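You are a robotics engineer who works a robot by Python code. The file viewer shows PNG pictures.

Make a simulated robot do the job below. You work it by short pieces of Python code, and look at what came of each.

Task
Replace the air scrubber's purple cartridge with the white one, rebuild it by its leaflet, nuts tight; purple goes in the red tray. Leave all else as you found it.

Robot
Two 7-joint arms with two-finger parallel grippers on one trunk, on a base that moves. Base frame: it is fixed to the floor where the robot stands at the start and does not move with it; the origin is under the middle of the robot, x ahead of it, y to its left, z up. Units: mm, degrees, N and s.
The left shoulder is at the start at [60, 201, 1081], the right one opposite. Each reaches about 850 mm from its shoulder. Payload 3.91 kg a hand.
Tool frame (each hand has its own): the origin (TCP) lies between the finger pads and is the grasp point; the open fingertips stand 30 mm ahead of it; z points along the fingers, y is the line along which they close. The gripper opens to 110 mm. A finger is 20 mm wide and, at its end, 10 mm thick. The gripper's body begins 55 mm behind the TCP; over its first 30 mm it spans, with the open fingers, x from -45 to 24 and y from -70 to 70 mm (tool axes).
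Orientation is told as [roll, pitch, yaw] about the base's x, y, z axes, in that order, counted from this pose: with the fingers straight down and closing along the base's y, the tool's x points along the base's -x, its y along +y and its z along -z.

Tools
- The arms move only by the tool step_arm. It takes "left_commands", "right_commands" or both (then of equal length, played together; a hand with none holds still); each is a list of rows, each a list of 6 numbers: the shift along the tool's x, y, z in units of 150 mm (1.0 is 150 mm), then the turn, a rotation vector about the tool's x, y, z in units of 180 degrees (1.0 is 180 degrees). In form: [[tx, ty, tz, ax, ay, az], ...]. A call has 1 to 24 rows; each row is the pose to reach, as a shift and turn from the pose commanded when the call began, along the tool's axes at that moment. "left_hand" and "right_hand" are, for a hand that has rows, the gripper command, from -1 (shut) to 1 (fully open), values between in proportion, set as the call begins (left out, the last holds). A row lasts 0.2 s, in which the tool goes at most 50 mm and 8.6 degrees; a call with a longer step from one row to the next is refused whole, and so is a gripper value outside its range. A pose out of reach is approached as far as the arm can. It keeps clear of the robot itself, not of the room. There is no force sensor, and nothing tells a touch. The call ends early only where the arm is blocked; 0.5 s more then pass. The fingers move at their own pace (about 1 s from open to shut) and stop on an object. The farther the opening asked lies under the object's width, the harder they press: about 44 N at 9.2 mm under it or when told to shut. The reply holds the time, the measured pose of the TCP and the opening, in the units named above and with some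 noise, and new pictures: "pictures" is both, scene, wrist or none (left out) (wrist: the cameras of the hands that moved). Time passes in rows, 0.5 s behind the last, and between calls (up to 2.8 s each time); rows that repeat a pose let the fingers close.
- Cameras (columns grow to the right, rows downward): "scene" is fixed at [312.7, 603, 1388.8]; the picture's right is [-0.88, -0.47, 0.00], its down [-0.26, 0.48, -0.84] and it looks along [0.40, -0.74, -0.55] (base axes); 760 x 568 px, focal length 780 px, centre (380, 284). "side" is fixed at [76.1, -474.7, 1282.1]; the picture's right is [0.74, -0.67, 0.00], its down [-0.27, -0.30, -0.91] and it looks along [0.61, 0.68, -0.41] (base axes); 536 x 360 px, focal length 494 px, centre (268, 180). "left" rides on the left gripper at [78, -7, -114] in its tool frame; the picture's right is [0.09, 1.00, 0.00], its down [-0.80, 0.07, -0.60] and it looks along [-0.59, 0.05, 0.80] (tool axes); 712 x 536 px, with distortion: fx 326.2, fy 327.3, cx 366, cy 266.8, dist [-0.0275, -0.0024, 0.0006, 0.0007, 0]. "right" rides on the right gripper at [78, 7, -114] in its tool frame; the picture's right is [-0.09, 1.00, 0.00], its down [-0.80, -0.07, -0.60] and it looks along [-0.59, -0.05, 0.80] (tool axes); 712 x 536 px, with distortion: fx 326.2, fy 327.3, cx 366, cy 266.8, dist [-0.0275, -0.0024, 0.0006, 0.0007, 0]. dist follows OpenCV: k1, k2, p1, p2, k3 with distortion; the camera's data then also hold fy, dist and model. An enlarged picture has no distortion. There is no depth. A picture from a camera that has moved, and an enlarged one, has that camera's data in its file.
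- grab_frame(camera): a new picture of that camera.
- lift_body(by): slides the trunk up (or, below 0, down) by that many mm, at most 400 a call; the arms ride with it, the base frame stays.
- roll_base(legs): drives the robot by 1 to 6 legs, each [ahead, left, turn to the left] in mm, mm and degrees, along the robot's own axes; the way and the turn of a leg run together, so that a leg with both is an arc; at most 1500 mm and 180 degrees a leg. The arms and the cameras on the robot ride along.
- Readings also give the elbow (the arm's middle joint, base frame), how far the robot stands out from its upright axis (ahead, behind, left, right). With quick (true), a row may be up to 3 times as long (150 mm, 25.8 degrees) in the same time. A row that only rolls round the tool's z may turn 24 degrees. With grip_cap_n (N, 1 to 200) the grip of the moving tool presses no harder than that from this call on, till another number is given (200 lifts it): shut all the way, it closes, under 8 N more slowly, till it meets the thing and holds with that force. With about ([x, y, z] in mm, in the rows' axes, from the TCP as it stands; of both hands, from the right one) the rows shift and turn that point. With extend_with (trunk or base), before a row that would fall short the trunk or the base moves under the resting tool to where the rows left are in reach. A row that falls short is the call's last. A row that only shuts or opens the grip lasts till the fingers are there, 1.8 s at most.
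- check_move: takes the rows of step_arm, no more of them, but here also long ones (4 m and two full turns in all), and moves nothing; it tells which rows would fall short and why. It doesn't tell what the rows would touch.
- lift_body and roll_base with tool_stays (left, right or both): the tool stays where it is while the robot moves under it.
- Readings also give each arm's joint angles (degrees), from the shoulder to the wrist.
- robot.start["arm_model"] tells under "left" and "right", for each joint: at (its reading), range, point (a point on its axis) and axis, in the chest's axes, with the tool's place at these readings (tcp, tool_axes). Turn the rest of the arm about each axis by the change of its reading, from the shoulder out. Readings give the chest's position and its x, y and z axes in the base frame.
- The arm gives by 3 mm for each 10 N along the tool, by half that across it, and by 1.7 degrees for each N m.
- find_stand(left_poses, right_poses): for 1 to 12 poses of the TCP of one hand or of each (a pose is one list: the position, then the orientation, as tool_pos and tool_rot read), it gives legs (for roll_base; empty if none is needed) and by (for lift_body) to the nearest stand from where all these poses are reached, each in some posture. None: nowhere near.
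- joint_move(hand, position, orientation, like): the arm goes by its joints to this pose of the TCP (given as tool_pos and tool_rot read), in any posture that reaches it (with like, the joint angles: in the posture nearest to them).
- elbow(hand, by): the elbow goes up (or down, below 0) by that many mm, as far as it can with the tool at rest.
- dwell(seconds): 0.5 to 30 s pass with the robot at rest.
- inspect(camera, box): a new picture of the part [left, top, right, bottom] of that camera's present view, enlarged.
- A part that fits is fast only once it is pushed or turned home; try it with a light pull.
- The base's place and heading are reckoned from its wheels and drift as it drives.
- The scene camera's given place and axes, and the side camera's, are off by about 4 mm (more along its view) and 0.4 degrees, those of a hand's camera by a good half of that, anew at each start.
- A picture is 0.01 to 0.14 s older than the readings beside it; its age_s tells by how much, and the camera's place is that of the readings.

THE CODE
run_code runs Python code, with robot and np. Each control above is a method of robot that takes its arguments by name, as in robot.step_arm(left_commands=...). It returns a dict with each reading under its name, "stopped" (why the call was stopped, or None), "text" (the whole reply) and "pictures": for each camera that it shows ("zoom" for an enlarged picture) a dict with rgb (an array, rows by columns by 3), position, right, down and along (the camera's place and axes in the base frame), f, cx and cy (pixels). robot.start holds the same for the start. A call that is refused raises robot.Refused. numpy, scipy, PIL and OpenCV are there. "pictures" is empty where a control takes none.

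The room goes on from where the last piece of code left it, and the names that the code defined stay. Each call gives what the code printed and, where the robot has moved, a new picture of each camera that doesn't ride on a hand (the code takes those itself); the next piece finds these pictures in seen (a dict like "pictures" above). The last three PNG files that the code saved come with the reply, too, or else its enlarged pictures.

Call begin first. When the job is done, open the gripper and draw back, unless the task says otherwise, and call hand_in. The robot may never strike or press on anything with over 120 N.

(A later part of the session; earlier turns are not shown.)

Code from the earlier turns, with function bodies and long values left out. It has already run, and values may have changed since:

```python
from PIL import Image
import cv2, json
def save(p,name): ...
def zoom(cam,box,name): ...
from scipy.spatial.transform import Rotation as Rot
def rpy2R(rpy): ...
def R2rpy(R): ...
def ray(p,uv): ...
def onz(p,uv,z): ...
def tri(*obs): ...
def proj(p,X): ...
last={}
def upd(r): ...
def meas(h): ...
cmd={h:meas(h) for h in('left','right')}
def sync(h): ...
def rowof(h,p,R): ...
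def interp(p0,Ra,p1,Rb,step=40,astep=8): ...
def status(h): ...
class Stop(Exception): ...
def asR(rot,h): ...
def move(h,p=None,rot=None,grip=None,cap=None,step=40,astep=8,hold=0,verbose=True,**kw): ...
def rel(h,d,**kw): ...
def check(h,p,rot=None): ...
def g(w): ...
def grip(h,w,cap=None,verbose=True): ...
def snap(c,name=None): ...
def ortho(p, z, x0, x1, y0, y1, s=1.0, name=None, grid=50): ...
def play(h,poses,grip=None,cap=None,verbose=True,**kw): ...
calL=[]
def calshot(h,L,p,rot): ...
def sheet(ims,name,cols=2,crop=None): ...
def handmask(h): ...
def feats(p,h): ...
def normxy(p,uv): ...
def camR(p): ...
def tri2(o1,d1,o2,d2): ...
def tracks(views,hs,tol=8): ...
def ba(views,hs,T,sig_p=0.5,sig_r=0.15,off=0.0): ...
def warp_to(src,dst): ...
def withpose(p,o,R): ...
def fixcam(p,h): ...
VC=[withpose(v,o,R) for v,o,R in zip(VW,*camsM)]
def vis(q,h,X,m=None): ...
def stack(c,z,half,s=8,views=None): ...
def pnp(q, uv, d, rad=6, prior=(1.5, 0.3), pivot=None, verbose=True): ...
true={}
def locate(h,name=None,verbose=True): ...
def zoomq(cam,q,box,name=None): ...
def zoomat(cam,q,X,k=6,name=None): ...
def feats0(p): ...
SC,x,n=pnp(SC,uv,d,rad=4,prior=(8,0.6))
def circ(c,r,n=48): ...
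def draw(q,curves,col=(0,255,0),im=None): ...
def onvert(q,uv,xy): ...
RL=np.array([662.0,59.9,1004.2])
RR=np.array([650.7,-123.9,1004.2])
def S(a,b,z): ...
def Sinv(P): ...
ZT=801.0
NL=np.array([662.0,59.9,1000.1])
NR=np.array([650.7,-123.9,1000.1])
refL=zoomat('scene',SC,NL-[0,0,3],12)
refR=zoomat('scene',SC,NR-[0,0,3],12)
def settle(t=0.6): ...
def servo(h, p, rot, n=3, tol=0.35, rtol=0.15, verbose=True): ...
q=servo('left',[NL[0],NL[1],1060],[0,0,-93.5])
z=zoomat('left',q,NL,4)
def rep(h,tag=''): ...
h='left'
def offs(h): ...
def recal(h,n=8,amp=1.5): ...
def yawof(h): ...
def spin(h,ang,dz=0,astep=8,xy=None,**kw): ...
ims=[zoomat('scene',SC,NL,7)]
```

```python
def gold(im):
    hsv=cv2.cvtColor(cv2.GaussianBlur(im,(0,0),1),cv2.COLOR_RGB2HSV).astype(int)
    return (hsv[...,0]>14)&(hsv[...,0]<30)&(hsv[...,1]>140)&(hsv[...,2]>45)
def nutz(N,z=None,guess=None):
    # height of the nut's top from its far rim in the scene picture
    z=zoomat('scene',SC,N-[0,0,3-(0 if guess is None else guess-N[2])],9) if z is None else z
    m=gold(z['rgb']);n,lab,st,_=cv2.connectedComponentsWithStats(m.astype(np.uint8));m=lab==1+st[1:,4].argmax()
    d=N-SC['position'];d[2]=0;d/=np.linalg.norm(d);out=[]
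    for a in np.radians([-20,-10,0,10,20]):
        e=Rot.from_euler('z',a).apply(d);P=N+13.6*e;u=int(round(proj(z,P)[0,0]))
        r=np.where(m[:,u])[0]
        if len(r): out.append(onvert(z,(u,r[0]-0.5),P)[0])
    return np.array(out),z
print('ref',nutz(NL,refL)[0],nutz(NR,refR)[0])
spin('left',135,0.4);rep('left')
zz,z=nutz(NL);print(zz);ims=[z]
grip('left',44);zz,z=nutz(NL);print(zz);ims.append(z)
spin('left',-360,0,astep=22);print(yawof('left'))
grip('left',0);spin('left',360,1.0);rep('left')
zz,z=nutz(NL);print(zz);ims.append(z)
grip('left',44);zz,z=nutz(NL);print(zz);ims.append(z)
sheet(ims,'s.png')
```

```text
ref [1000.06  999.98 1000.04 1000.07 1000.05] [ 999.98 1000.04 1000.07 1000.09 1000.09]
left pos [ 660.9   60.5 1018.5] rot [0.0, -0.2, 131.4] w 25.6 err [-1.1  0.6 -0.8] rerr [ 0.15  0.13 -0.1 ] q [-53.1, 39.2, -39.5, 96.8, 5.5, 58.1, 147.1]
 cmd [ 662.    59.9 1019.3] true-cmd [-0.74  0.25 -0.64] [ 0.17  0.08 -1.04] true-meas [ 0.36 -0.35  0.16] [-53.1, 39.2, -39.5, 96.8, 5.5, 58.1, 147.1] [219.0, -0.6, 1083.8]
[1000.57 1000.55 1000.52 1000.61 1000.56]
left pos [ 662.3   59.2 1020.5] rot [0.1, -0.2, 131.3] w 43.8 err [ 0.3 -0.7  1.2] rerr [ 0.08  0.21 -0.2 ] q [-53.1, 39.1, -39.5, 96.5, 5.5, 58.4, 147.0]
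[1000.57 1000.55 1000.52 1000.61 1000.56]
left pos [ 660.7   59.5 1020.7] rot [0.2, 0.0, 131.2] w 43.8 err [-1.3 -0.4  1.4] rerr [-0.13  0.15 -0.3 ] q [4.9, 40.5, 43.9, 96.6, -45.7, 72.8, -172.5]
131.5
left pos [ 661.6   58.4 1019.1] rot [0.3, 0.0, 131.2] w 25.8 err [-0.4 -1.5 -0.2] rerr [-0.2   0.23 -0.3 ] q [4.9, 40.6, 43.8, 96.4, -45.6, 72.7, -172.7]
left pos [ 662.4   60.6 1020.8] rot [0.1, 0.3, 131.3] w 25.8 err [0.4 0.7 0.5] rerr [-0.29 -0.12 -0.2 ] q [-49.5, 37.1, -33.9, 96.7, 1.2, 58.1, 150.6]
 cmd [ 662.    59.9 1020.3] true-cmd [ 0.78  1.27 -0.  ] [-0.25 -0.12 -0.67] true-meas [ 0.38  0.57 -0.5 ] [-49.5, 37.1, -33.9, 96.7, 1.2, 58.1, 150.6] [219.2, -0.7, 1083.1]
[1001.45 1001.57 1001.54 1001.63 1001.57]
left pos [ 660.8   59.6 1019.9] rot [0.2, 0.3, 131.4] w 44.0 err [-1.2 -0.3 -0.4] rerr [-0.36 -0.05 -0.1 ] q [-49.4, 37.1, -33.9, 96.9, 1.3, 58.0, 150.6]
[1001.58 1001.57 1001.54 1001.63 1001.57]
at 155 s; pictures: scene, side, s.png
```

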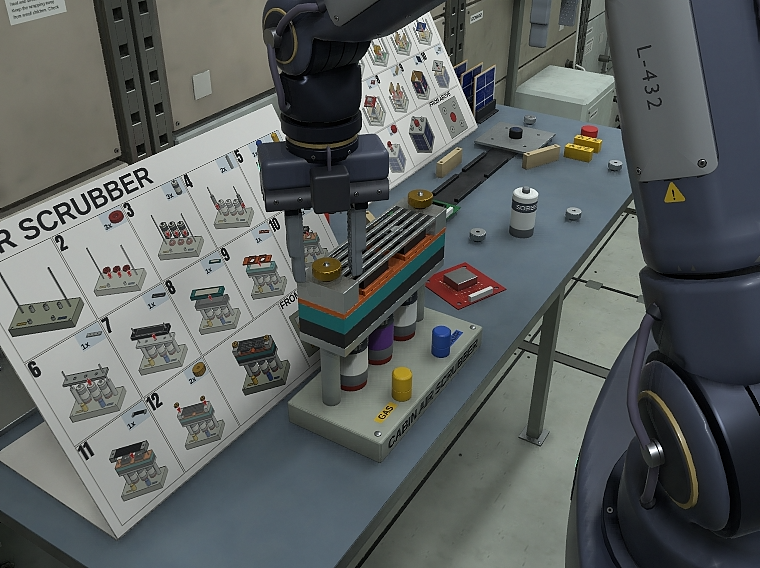

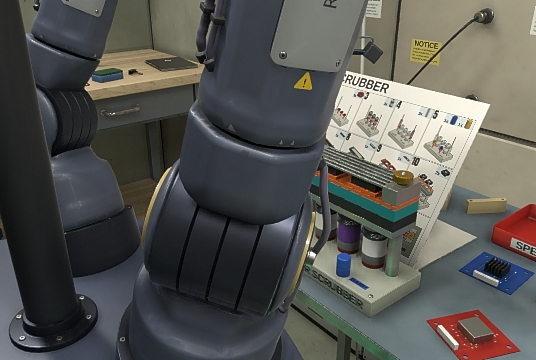

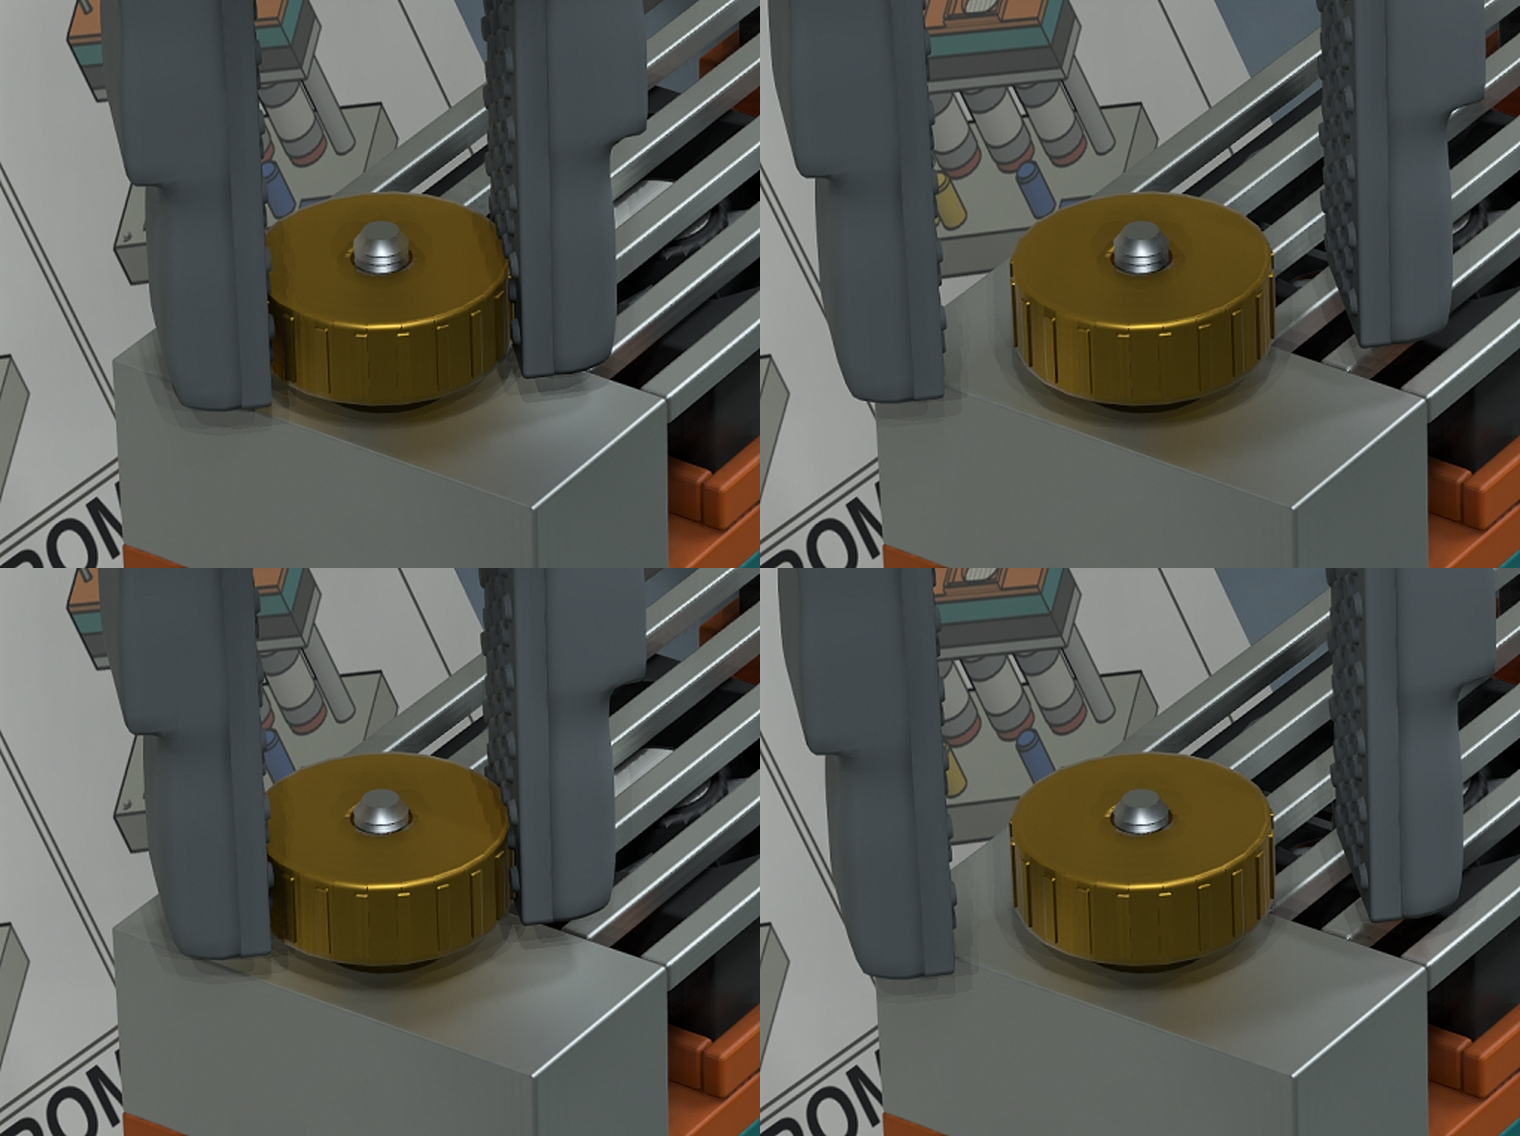

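```python
log={'L':[],'R':[]}
def unscrew(h,N,zc,n,stroke=340,tag='L'):
    # hand stands open at the end-of-stroke yaw; zc = present nut top
    for i in range(n):
        move(h,[N[0],N[1],zc+18.5],verbose=False)
        spin(h,-stroke,0,astep=22,verbose=False)
        grip(h,0,verbose=False)
        spin(h,stroke,stroke/360,verbose=False)
        z0=np.median(nutz(N,guess=zc+1)[0])
        rel(h,[0,0,2.5],verbose=False,hold=1)
        zz,z=nutz(N,guess=zc+1);z1=np.median(zz)
        print(i,'z',round(z0,2),'rise',round(z0-zc,2),'pulled',round(z1,2),'w',last[h+'_width'],'err',meas(h)[0]-cmd[h][0],'q7',last[h+'_joint angles'][6]);log[tag].append(z0)
        if z1-z0>0.6 or abs(z0-zc-stroke/360)>0.45: save(z,'z1.png');return z1,True
        rel(h,[0,0,-2.5],verbose=False);grip(h,44,verbose=False);zc=z0
    save(z,'z1.png');return zc,False
zcL,free=unscrew('left',NL,1001.57,6)
```

```text
0 z 1002.5 rise 0.93 pulled 1002.54 w 26.9 err [-0.1   0.   -2.41] q7 150.9
1 z 1003.44 rise 0.94 pulled 1003.44 w 25.9 err [-0.3  -0.7  -3.34] q7 151.5
2 z 1004.39 rise 0.95 pulled 1005.9 w 26.7 err [ 0.6  -0.7  -0.18] q7 151.3
at 201 s; pictures: scene, side, z1.png
```

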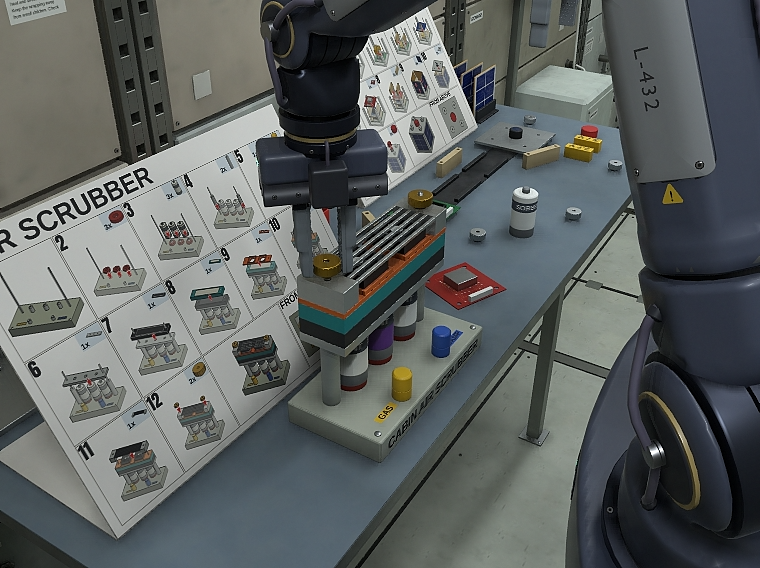

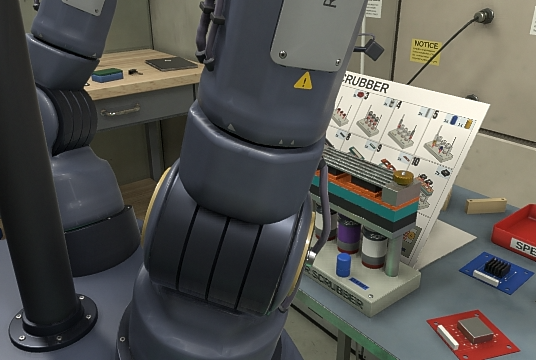

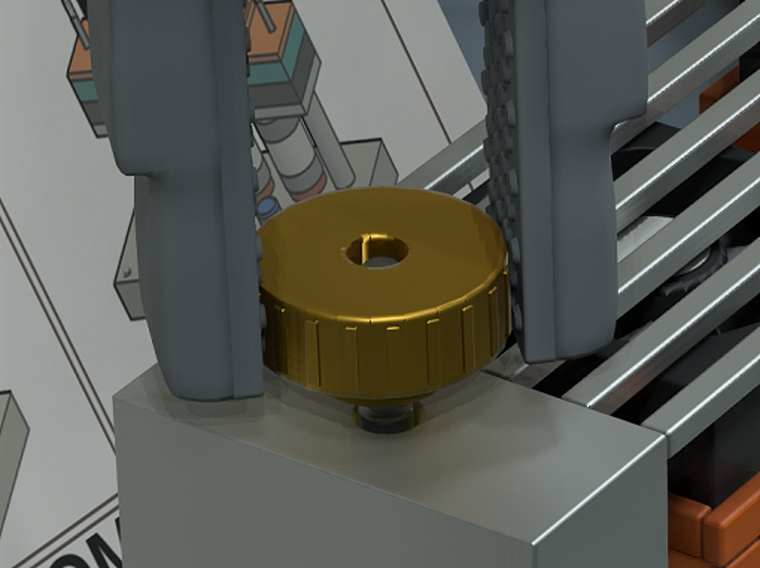

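```python
rel('left',[0,0,20],step=3);rel('left',[0,0,25],step=10)
ims=[zoomat('scene',SC,NL+[0,0,15],5)]
move('left',[605,210,1070],[0,0,0],step=25)
q=rep('left');ims.append(zoomat('left',q,q['tcp'][0]-[0,0,20],5))
move('left',[605,210,860],[0,0,0],step=25,hold=1);q=rep('left');print(q['n'])
save(q,'left.png');sheet(ims,'s.png')
```

```text
left pos [ 661.6   60.7 1045.7] rot [0.3, 0.0, 131.1] w 26.7 err [-0.4   0.8   0.32] rerr [-0.2   0.23 -0.4 ] q [-49.9, 34.8, -33.1, 94.5, -0.5, 62.7, 151.9]
left pos [ 660.9   59.1 1070. ] rot [0.2, 0.0, 131.1] w 26.7 err [-1.1  -0.8  -0.38] rerr [-0.13  0.15 -0.4 ] q [-50.9, 33.1, -33.5, 92.1, -1.1, 66.7, 152.3]
left pos [ 605.   211.4 1070.4] rot [-0.4, 0.0, -0.4] w 26.7 err [0.  1.4 0.4] rerr [-0.4  0.  -0.4] q [-24.5, 10.3, -16.4, 108.7, -18.5, 65.4, 16.1]
 cmd [ 605.  210. 1070.] true-cmd [0.82 1.49 1.08] [-0.48  0.06 -0.38] true-meas [0.82 0.09 0.68] [-24.5, 10.3, -16.4, 108.7, -18.5, 65.4, 16.1] [218.0, 0.8, 1083.5]
left pos [605.  210.9 857.6] rot [-0.2, -0.1, -0.2] w 26.7 err [ 0.   0.9 -2.4] rerr [-0.2 -0.1 -0.2] q [-13.1, 38.5, -19.1, 119.6, -20.4, 23.9, 16.3]
 cmd [605. 210. 860.] true-cmd [ 0.   0.9 -2.4] [-0.2 -0.1 -0.2] true-meas [0. 0. 0.] [-13.1, 38.5, -19.1, 119.6, -20.4, 23.9, 16.3] [218.3, 0.7, 1083.5]
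3
at 210 s; pictures: scene, side, left.png, s.png
```

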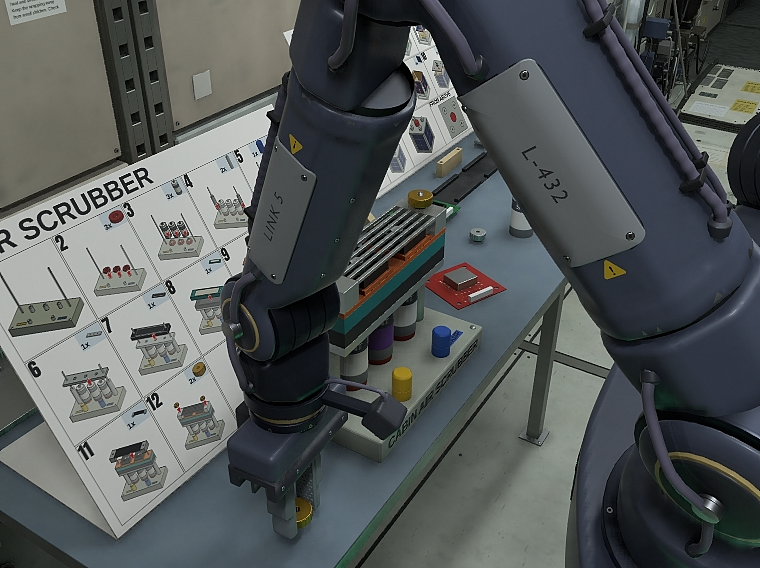

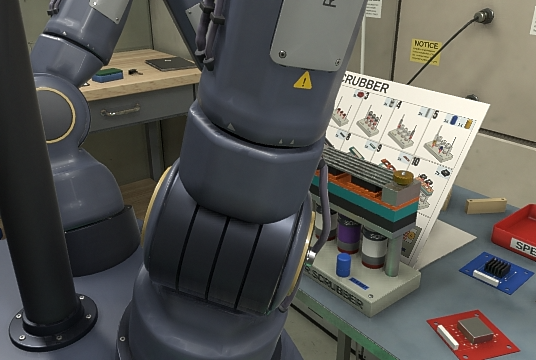

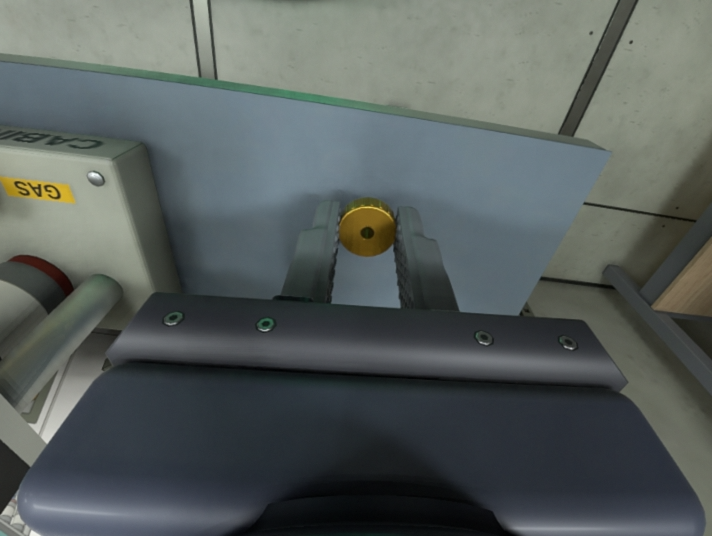

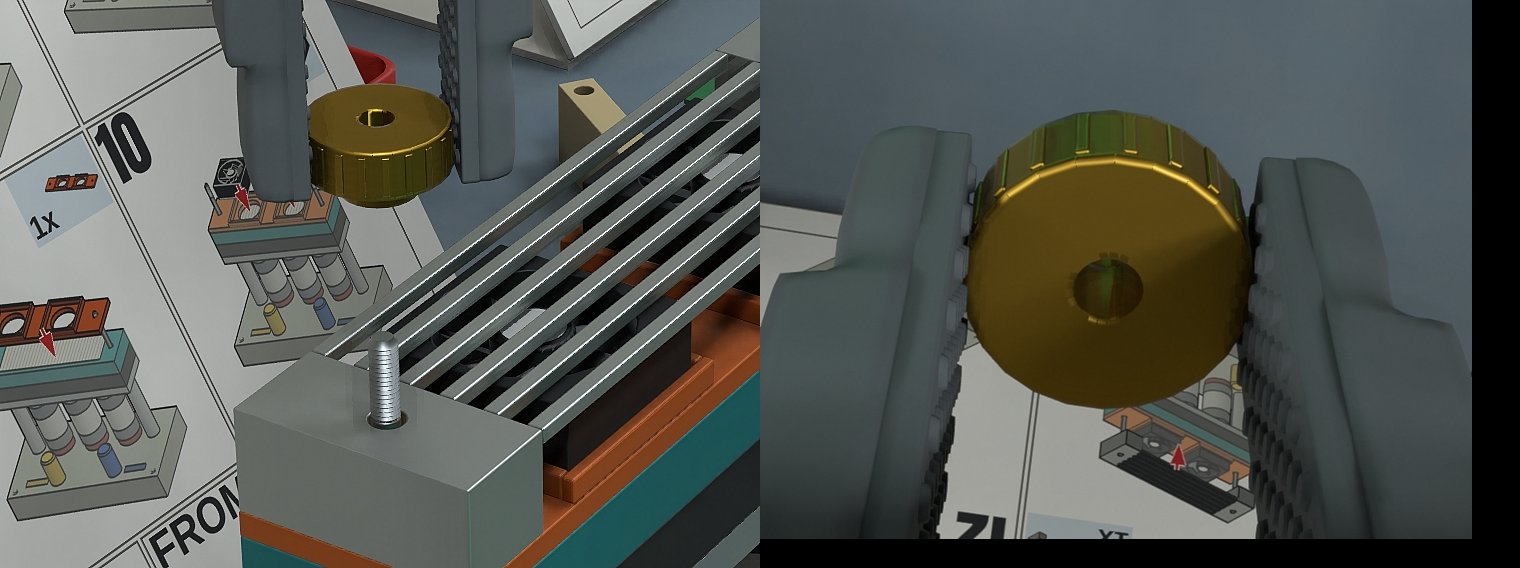

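```python
move('left',[605,210,840],step=8);move('left',[605,210,833.5],step=2,hold=1)
ims=[zoomat('scene',SC,[605,210,812],6)]
grip('left',44);ims.append(zoomat('scene',SC,[605,210,812],6))
move('left',[605,210,900],step=15);move('left',[600,230,1080]);q=locate('left');ims.append(zoomat('left',q,[605,210,816],5))
PL=np.array([605,210,816.])
move('left',[520,400,1250]);move('left',[500,480,1300])
move('right',[640,-200,1100],[0,0,0],grip=g(44));move('right',[NR[0],NR[1],1048],[0,0,-45]);q=recal('right')
z=zoomat('right',q,NR,4);ims.append(draw(z,[circ(NR,14),circ(RR,2)]))
sheet(ims,'s.png');print(last['text'][-420:])
```

```text
left pos [605.5 210.4 839.1] rot [-0.2, 0.0, -0.2] w 26.7 err [ 0.5  0.4 -0.9] rerr [-0.2  0.  -0.2] q [-12.0, 41.8, -19.3, 119.2, -20.5, 20.8, 16.4]
left pos [606.  210.4 834.3] rot [-0.2, 0.0, -0.2] w 26.7 err [1.  0.4 0.8] rerr [-0.2  0.  -0.2] q [-11.8, 42.8, -19.4, 119.1, -20.6, 19.8, 16.5]
left pos [606.5 209.9 833.8] rot [-0.3, 0.0, -0.2] w 43.8 err [ 1.5 -0.1  0.3] rerr [-0.3  0.  -0.2] q [-11.7, 43.0, -19.2, 119.0, -20.5, 19.9, 16.4]
left pos [604.2 210.7 900. ] rot [-0.3, 0.0, -0.3] w 43.8 err [-0.8  0.7  0. ] rerr [-0.3  0.  -0.3] q [-15.3, 31.1, -18.8, 119.7, -19.8, 31.7, 15.7]
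left pos [ 598.8  232.3 1078.5] rot [-0.3, 0.0, -0.3] w 43.8 err [-1.2  2.3 -1.5] rerr [-0.3  0.  -0.3] q [-22.0, 7.5, -16.5, 108.6, -19.1, 67.3, 13.1]
locate n 118 / 131 med 0.3 corr [-0.17  0.71  0.12 -0.01  0.04  0.06]
 true left [ 598.63  233.01 1078.62] [-0.31  0.04 -0.24]
left pos [ 522.6  400.2 1252.4] rot [-0.2, 0.0, -0.3] w 43.8 err [2.6 0.2 2.4] rerr [-0.2  0.  -0.3] q [-15.1, -9.2, -22.8, 82.6, -23.8, 102.0, -13.8]
left pos [ 503.6  479.9 1301.6] rot [-0.1, 0.1, -0.4] w 43.8 err [ 3.6 -0.1  1.6] rerr [-0.1  0.1 -0.4] q [-9.0, -3.6, -32.7, 63.2, -21.5, 110.1, -33.4]
right pos [ 638.7 -200.9 1099.6] rot [-0.1, 0.1, -0.1] w 43.8 err [-1.3 -0.9 -0.4] rerr [-0.1  0.1 -0.1] q [-52.9, 19.7, -51.8, 99.0, -4.8, 69.6, 4.6]
right pos [ 650.3 -123.2 1048.9] rot [0.4, -0.1, -45.1] w 43.8 err [-0.4  0.7  0.9] rerr [ 0.21 -0.35 -0.1 ] q [-60.0, 34.5, -56.7, 100.9, 9.7, 61.3, 48.2]
recal right 8 mean [-1.4   0.45  0.15  0.16 -0.31  0.1 ] sd [0.89 1.12 0.81 0.06 0.1  0.12]
h: 43.8
right_joint angles: [-59.5, 34.8, -56.2, 100.4, 9.6, 61.9, 48.2]
right_elbow: [375.2, -141.0, 1396.0]
right joints allow a turn about the tool's z of: [170.0, -250.0]
trunk travel left (down, up): [-524.0, 66.0]
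robot x, y, heading: [214.8, -4.8, 0.4]
stands out: [491.0, 287.0, 538.0, 294.0]
chest position: [218.6, 1.4, 1083.5]
chest axes: [[1.0, 0.002, -0.0018], [-0.002, 1.0, -0.0023], [0.0018, 0.0023, 1.0]]
at 229 s; pictures: scene, side, s.png
```

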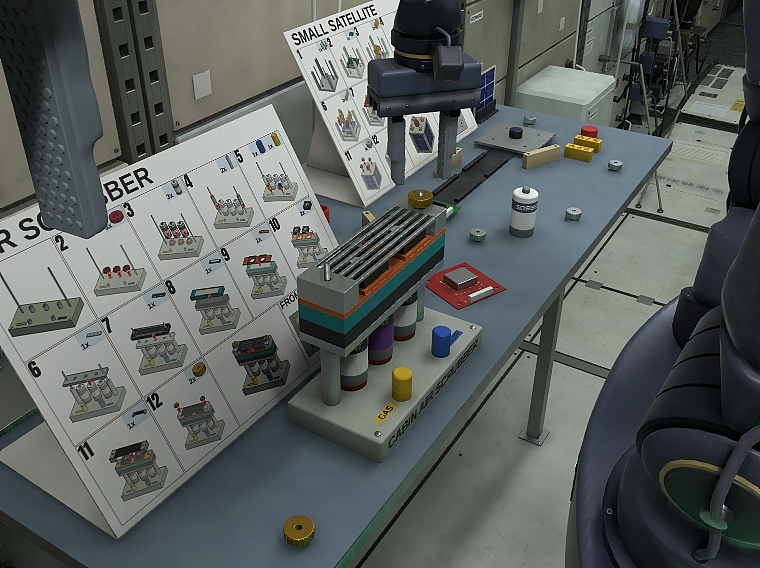

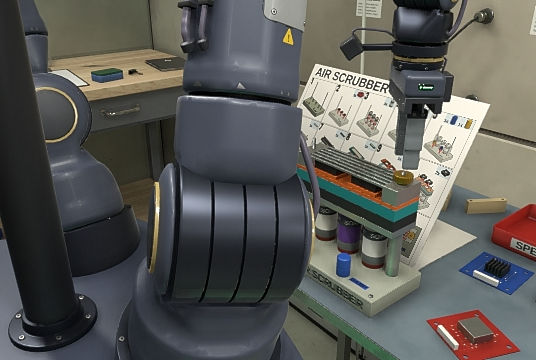

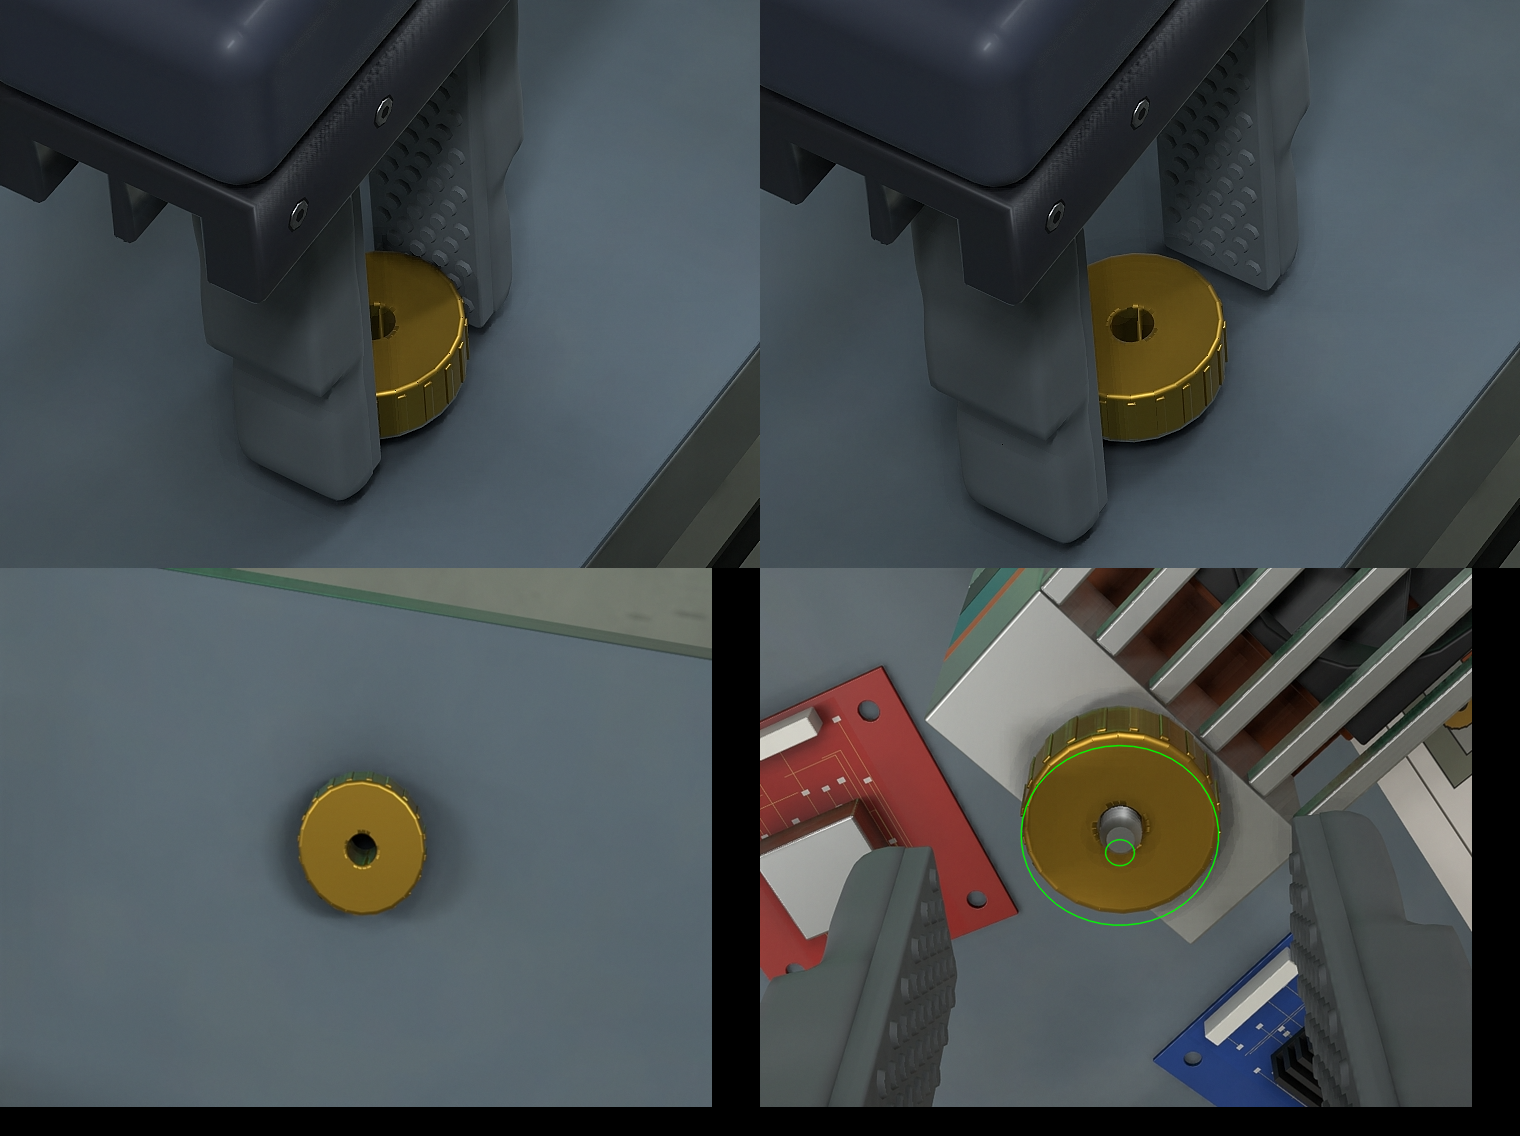

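```python
spin('right',160,0,astep=20);print(yawof('right'))
q=rep('right');z=zoomat('right',q,NR,4);Image.fromarray(draw(z,[circ(NR,14),circ(RR,2)])).save('z2.png')
move('right',[NR[0],NR[1],1018.6],step=8,hold=1);rep('right');print(nutz(NR)[0])
zcR,free=unscrew('right',NR,1000.05,7,stroke=270,tag='R')
```

```text
right pos [ 650.1 -124.4 1048.4] rot [0.1, 0.1, 115.1] w 43.8 err [-0.6 -0.5  0.4] rerr [-0.13  0.05  0.1 ] q [-33.8, 24.7, -18.9, 100.6, -13.0, 62.1, -92.2]
114.99999999999997
 cmd [ 650.7 -123.9 1048. ] true-cmd [-0.77 -0.38  0.4 ] [-0.14  0.04 -0.36] true-meas [-0.17  0.12 -0.  ] [-33.8, 24.7, -18.9, 100.6, -13.0, 62.1, -92.2] [218.6, 1.3, 1083.6]
right pos [ 648.9 -124.6 1019. ] rot [0.1, 0.1, 114.9] w 43.8 err [-1.8 -0.7  0.4] rerr [-0.13  0.05 -0.1 ] q [-32.4, 27.0, -18.8, 103.4, -13.0, 56.7, -91.9]
 cmd [ 650.7 -123.9 1018.6] true-cmd [-1.82 -1.58  0.11] [-0.11  0.12 -0.05] true-meas [-0.02 -0.88 -0.29] [-32.4, 27.0, -18.8, 103.4, -13.0, 56.7, -91.9] [218.7, 1.3, 1083.6]
[1000.02 1000.07 1000.03 1000.05 1000.13]
0 z 1000.75 rise 0.7 pulled 1000.75 w 26.5 err [-1.2 -1.2 -2. ] q7 -92.4
1 z 1001.43 rise 0.68 pulled 1001.43 w 25.8 err [ 0.4  0.4 -2.6] q7 -92.0
2 z 1002.15 rise 0.72 pulled 1002.17 w 26.6 err [-0.5   0.3  -2.38] q7 -92.1
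3 z 1002.96 rise 0.81 pulled 1002.96 w 25.7 err [-1.6 -1.6 -2.2] q7 -91.5
4 z 1003.67 rise 0.71 pulled 1003.69 w 26.8 err [-0.3   0.2  -2.51] q7 -92.1
5 z 1003.9 rise 0.23 pulled 1005.85 w 25.9 err [-0.8  -1.2   0.98] q7 -91.3
at 313 s; pictures: scene, side, z2.png, z1.png
```

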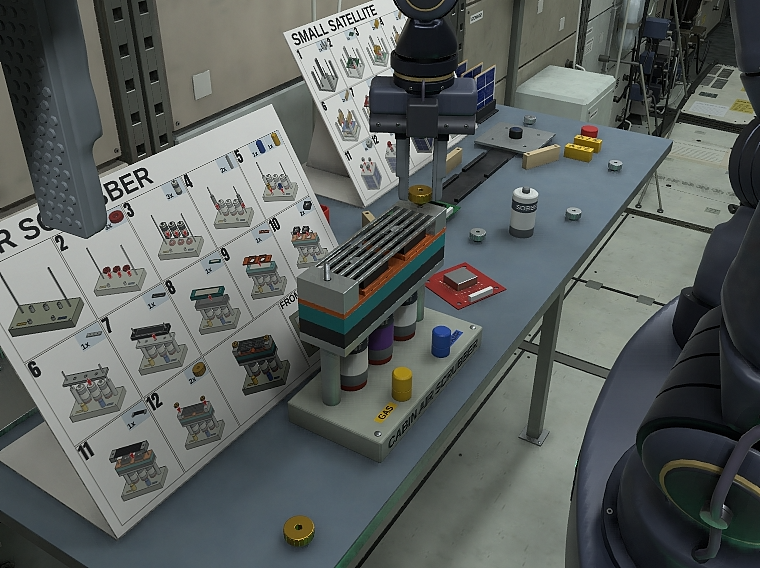

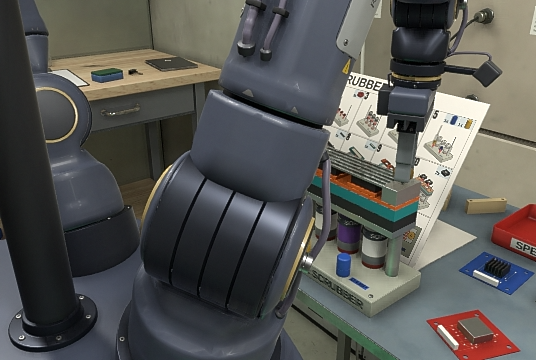

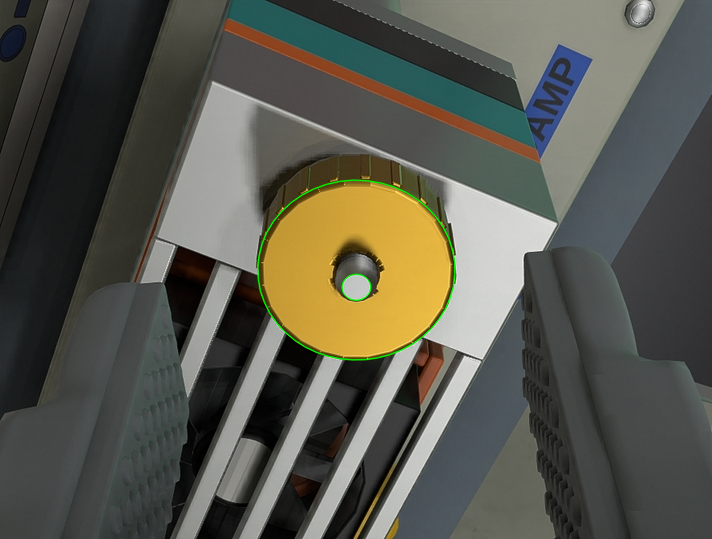

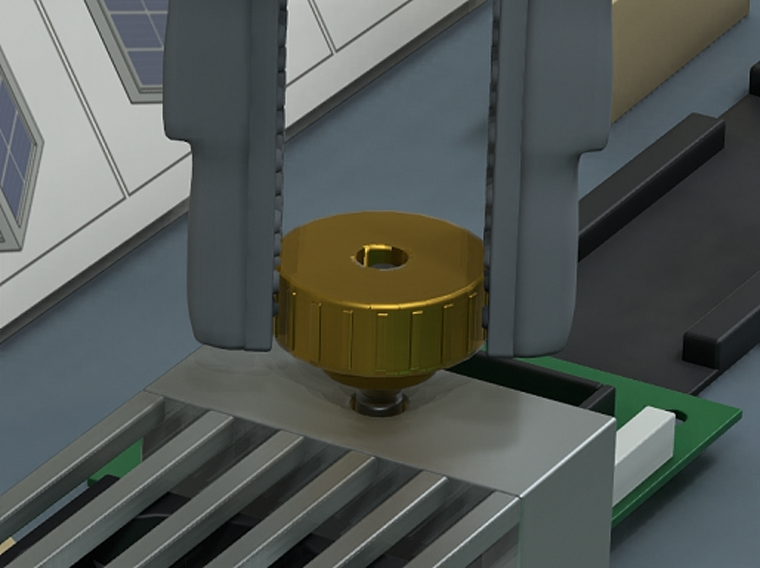

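```python
rel('right',[0,0,20],step=3,verbose=False);rel('right',[0,0,25],step=10,verbose=False)
move('right',[577,-340,1060],[0,0,0],step=25);q=rep('right')
ortho(VC[len(calL)],ZT,500,800,-620,-120,2,'o1.png')
ortho(VC[len(calL)+2],ZT+35,780,1150,-450,-50,2,'o2.png');
# white cartridge from all views
ims=[]
for z in(868,872,876,880):
    im,n=stack([628,-450],z,30,5);cv2.putText(im,f'{z} n{n}',(3,15),0,0.5,(255,0,0),1);ims.append(im)
sheet(ims,'s.png',4)
```

```text
right pos [ 577.5 -340.9 1060.5] rot [0.1, 0.1, -0.3] w 25.9 err [ 0.5 -0.9  0.5] rerr [ 0.1  0.1 -0.3] q [-27.1, 4.1, -42.3, 109.2, -18.4, 63.9, -7.0]
 cmd [ 577. -340. 1060.] true-cmd [-0.09 -2.17  0.32] [ 0.08  0.07 -0.19] true-meas [-0.59 -1.27 -0.18] [-27.1, 4.1, -42.3, 109.2, -18.4, 63.9, -7.0] [218.1, 1.7, 1083.4]
at 320 s; pictures: scene, side, o1.png, o2.png, s.png
```

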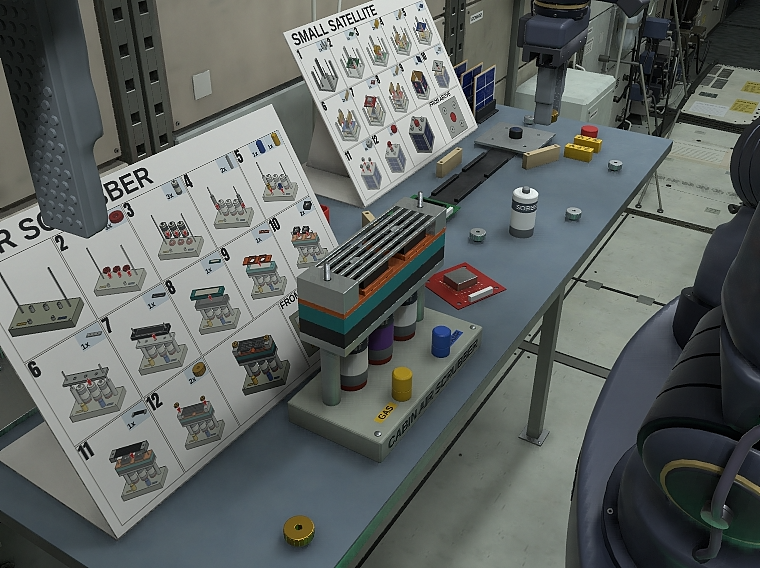

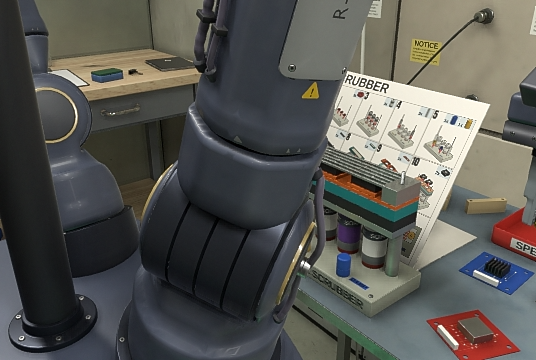

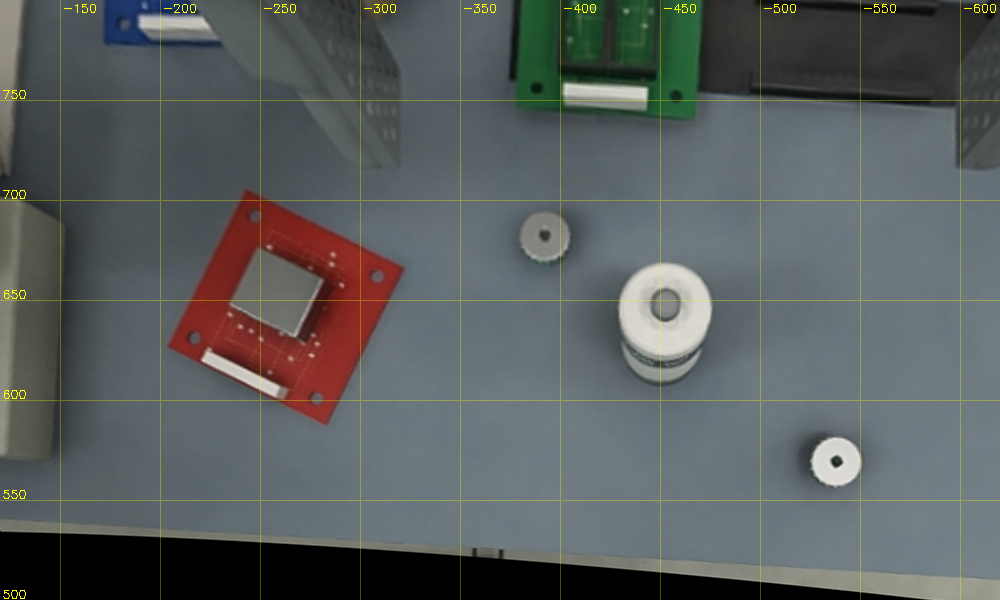

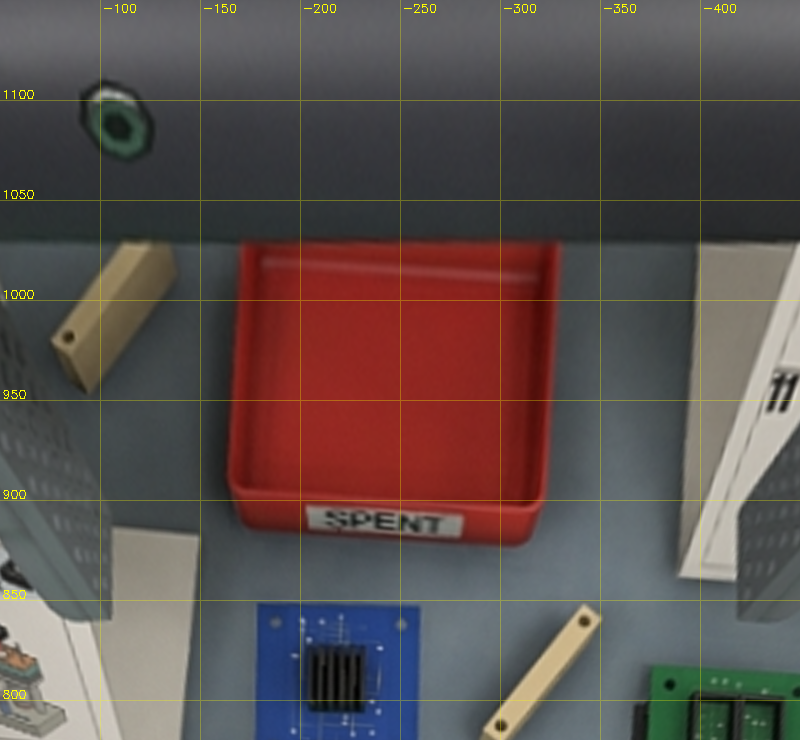

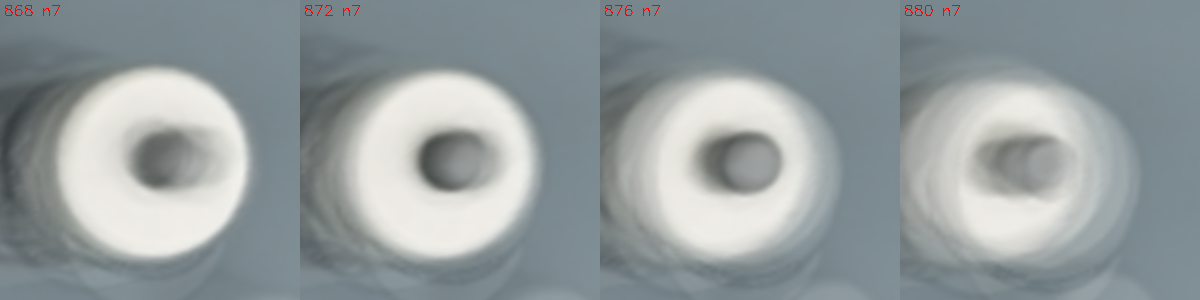

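```python
move('right',[575,-340,900],step=25,verbose=False);move('right',[575,-340,842],step=10,verbose=False);move('right',[575,-340,833.3],step=2,hold=1)
ims=[zoomat('scene',SC,[575,-340,812],7)]
grip('right',44);ims.append(zoomat('scene',SC,[575,-340,812],7))
move('right',[575,-340,920],step=15,verbose=False);move('right',[620,-420,1000],grip=g(70));q=locate('right')
PR=np.array([575,-340,816.]);WC=np.array([625.7,-450.6,869.])
z=zoomat('right',q,WC,5);ims.append(draw(z,[circ(WC,19),circ(WC+[0,0,8],6),circ(WC-[0,0,68],19)]))
z=zoomat('scene',SC,WC-[0,0,30],8);ims.append(draw(z,[circ(WC,19),circ(WC+[0,0,8],6),circ(WC-[0,0,68],19)]))
sheet(ims,'s.png')
move('right',[760,-270,1130],[0,-15,0]);q=locate('right','right.png');qT=q
for pz,rot in(([950,-245,845],[0,0,0]),([950,-245,845],[0,-20,0]),([950,-245,845],[0,-30,0]),([950,-245,845],[0,-40,0]),([950,-245,920],[0,-35,0])): check('right',pz,rot)
```

```text
right pos [ 575.1 -338.6  834.6] rot [0.1, 0.3, -0.1] w 25.9 err [0.1 1.4 1.3] rerr [ 0.1  0.3 -0.1] q [0.6, 37.5, -31.6, 119.1, 2.1, 19.2, -26.9]
right pos [ 573.7 -339.1  833.6] rot [0.1, 0.3, -0.1] w 43.8 err [-1.3  0.9  0.3] rerr [ 0.1  0.3 -0.1] q [0.5, 37.7, -31.7, 119.1, 2.1, 19.0, -26.8]
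right pos [ 620.  -419.3  998.8] rot [0.0, 0.4, -0.1] w 70.0 err [ 0.   0.7 -1.2] rerr [ 0.   0.4 -0.1] q [-7.9, 21.4, -42.9, 98.8, -3.2, 54.8, -29.7]
locate n 15 / 22 med 0.53 corr [ 0.61  0.54 -0.48  0.05  0.    0.04]
 true right [ 620.61 -418.76  998.32] [ 0.05  0.4  -0.06]
right pos [ 760.5 -269.  1129.8] rot [-0.1, -14.5, -0.3] w 70.0 err [ 0.5  1.  -0.2] rerr [-0.1   0.5  -0.33] q [-27.9, 24.8, -36.7, 79.9, -4.3, 63.1, -4.8]
locate n 403 / 471 med 0.31 corr [ 0.62  0.68 -1.08 -0.06  0.07 -0.05]
 true right [ 761.12 -268.32 1128.72] [ -0.16 -14.43  -0.33]
right hand would fall short: row 1 (row 1: joint 4 at its end (1 is at the shoulder); short by 34.0 mm and 2.0 degrees; no clear posture reaches the last pose from here; it does with the base 100.0 mm ahead and 0.0 to the left; it does with the tool turned by [0.0, -30.0, 0.0] degrees about the base axes; with extend_with the robot looks for a place from which the rows are in reach)
every row is in reach
every row is in reach
every row is in reach
every row is in reach
at 331 s; pictures: scene, side, s.png, right.png
```

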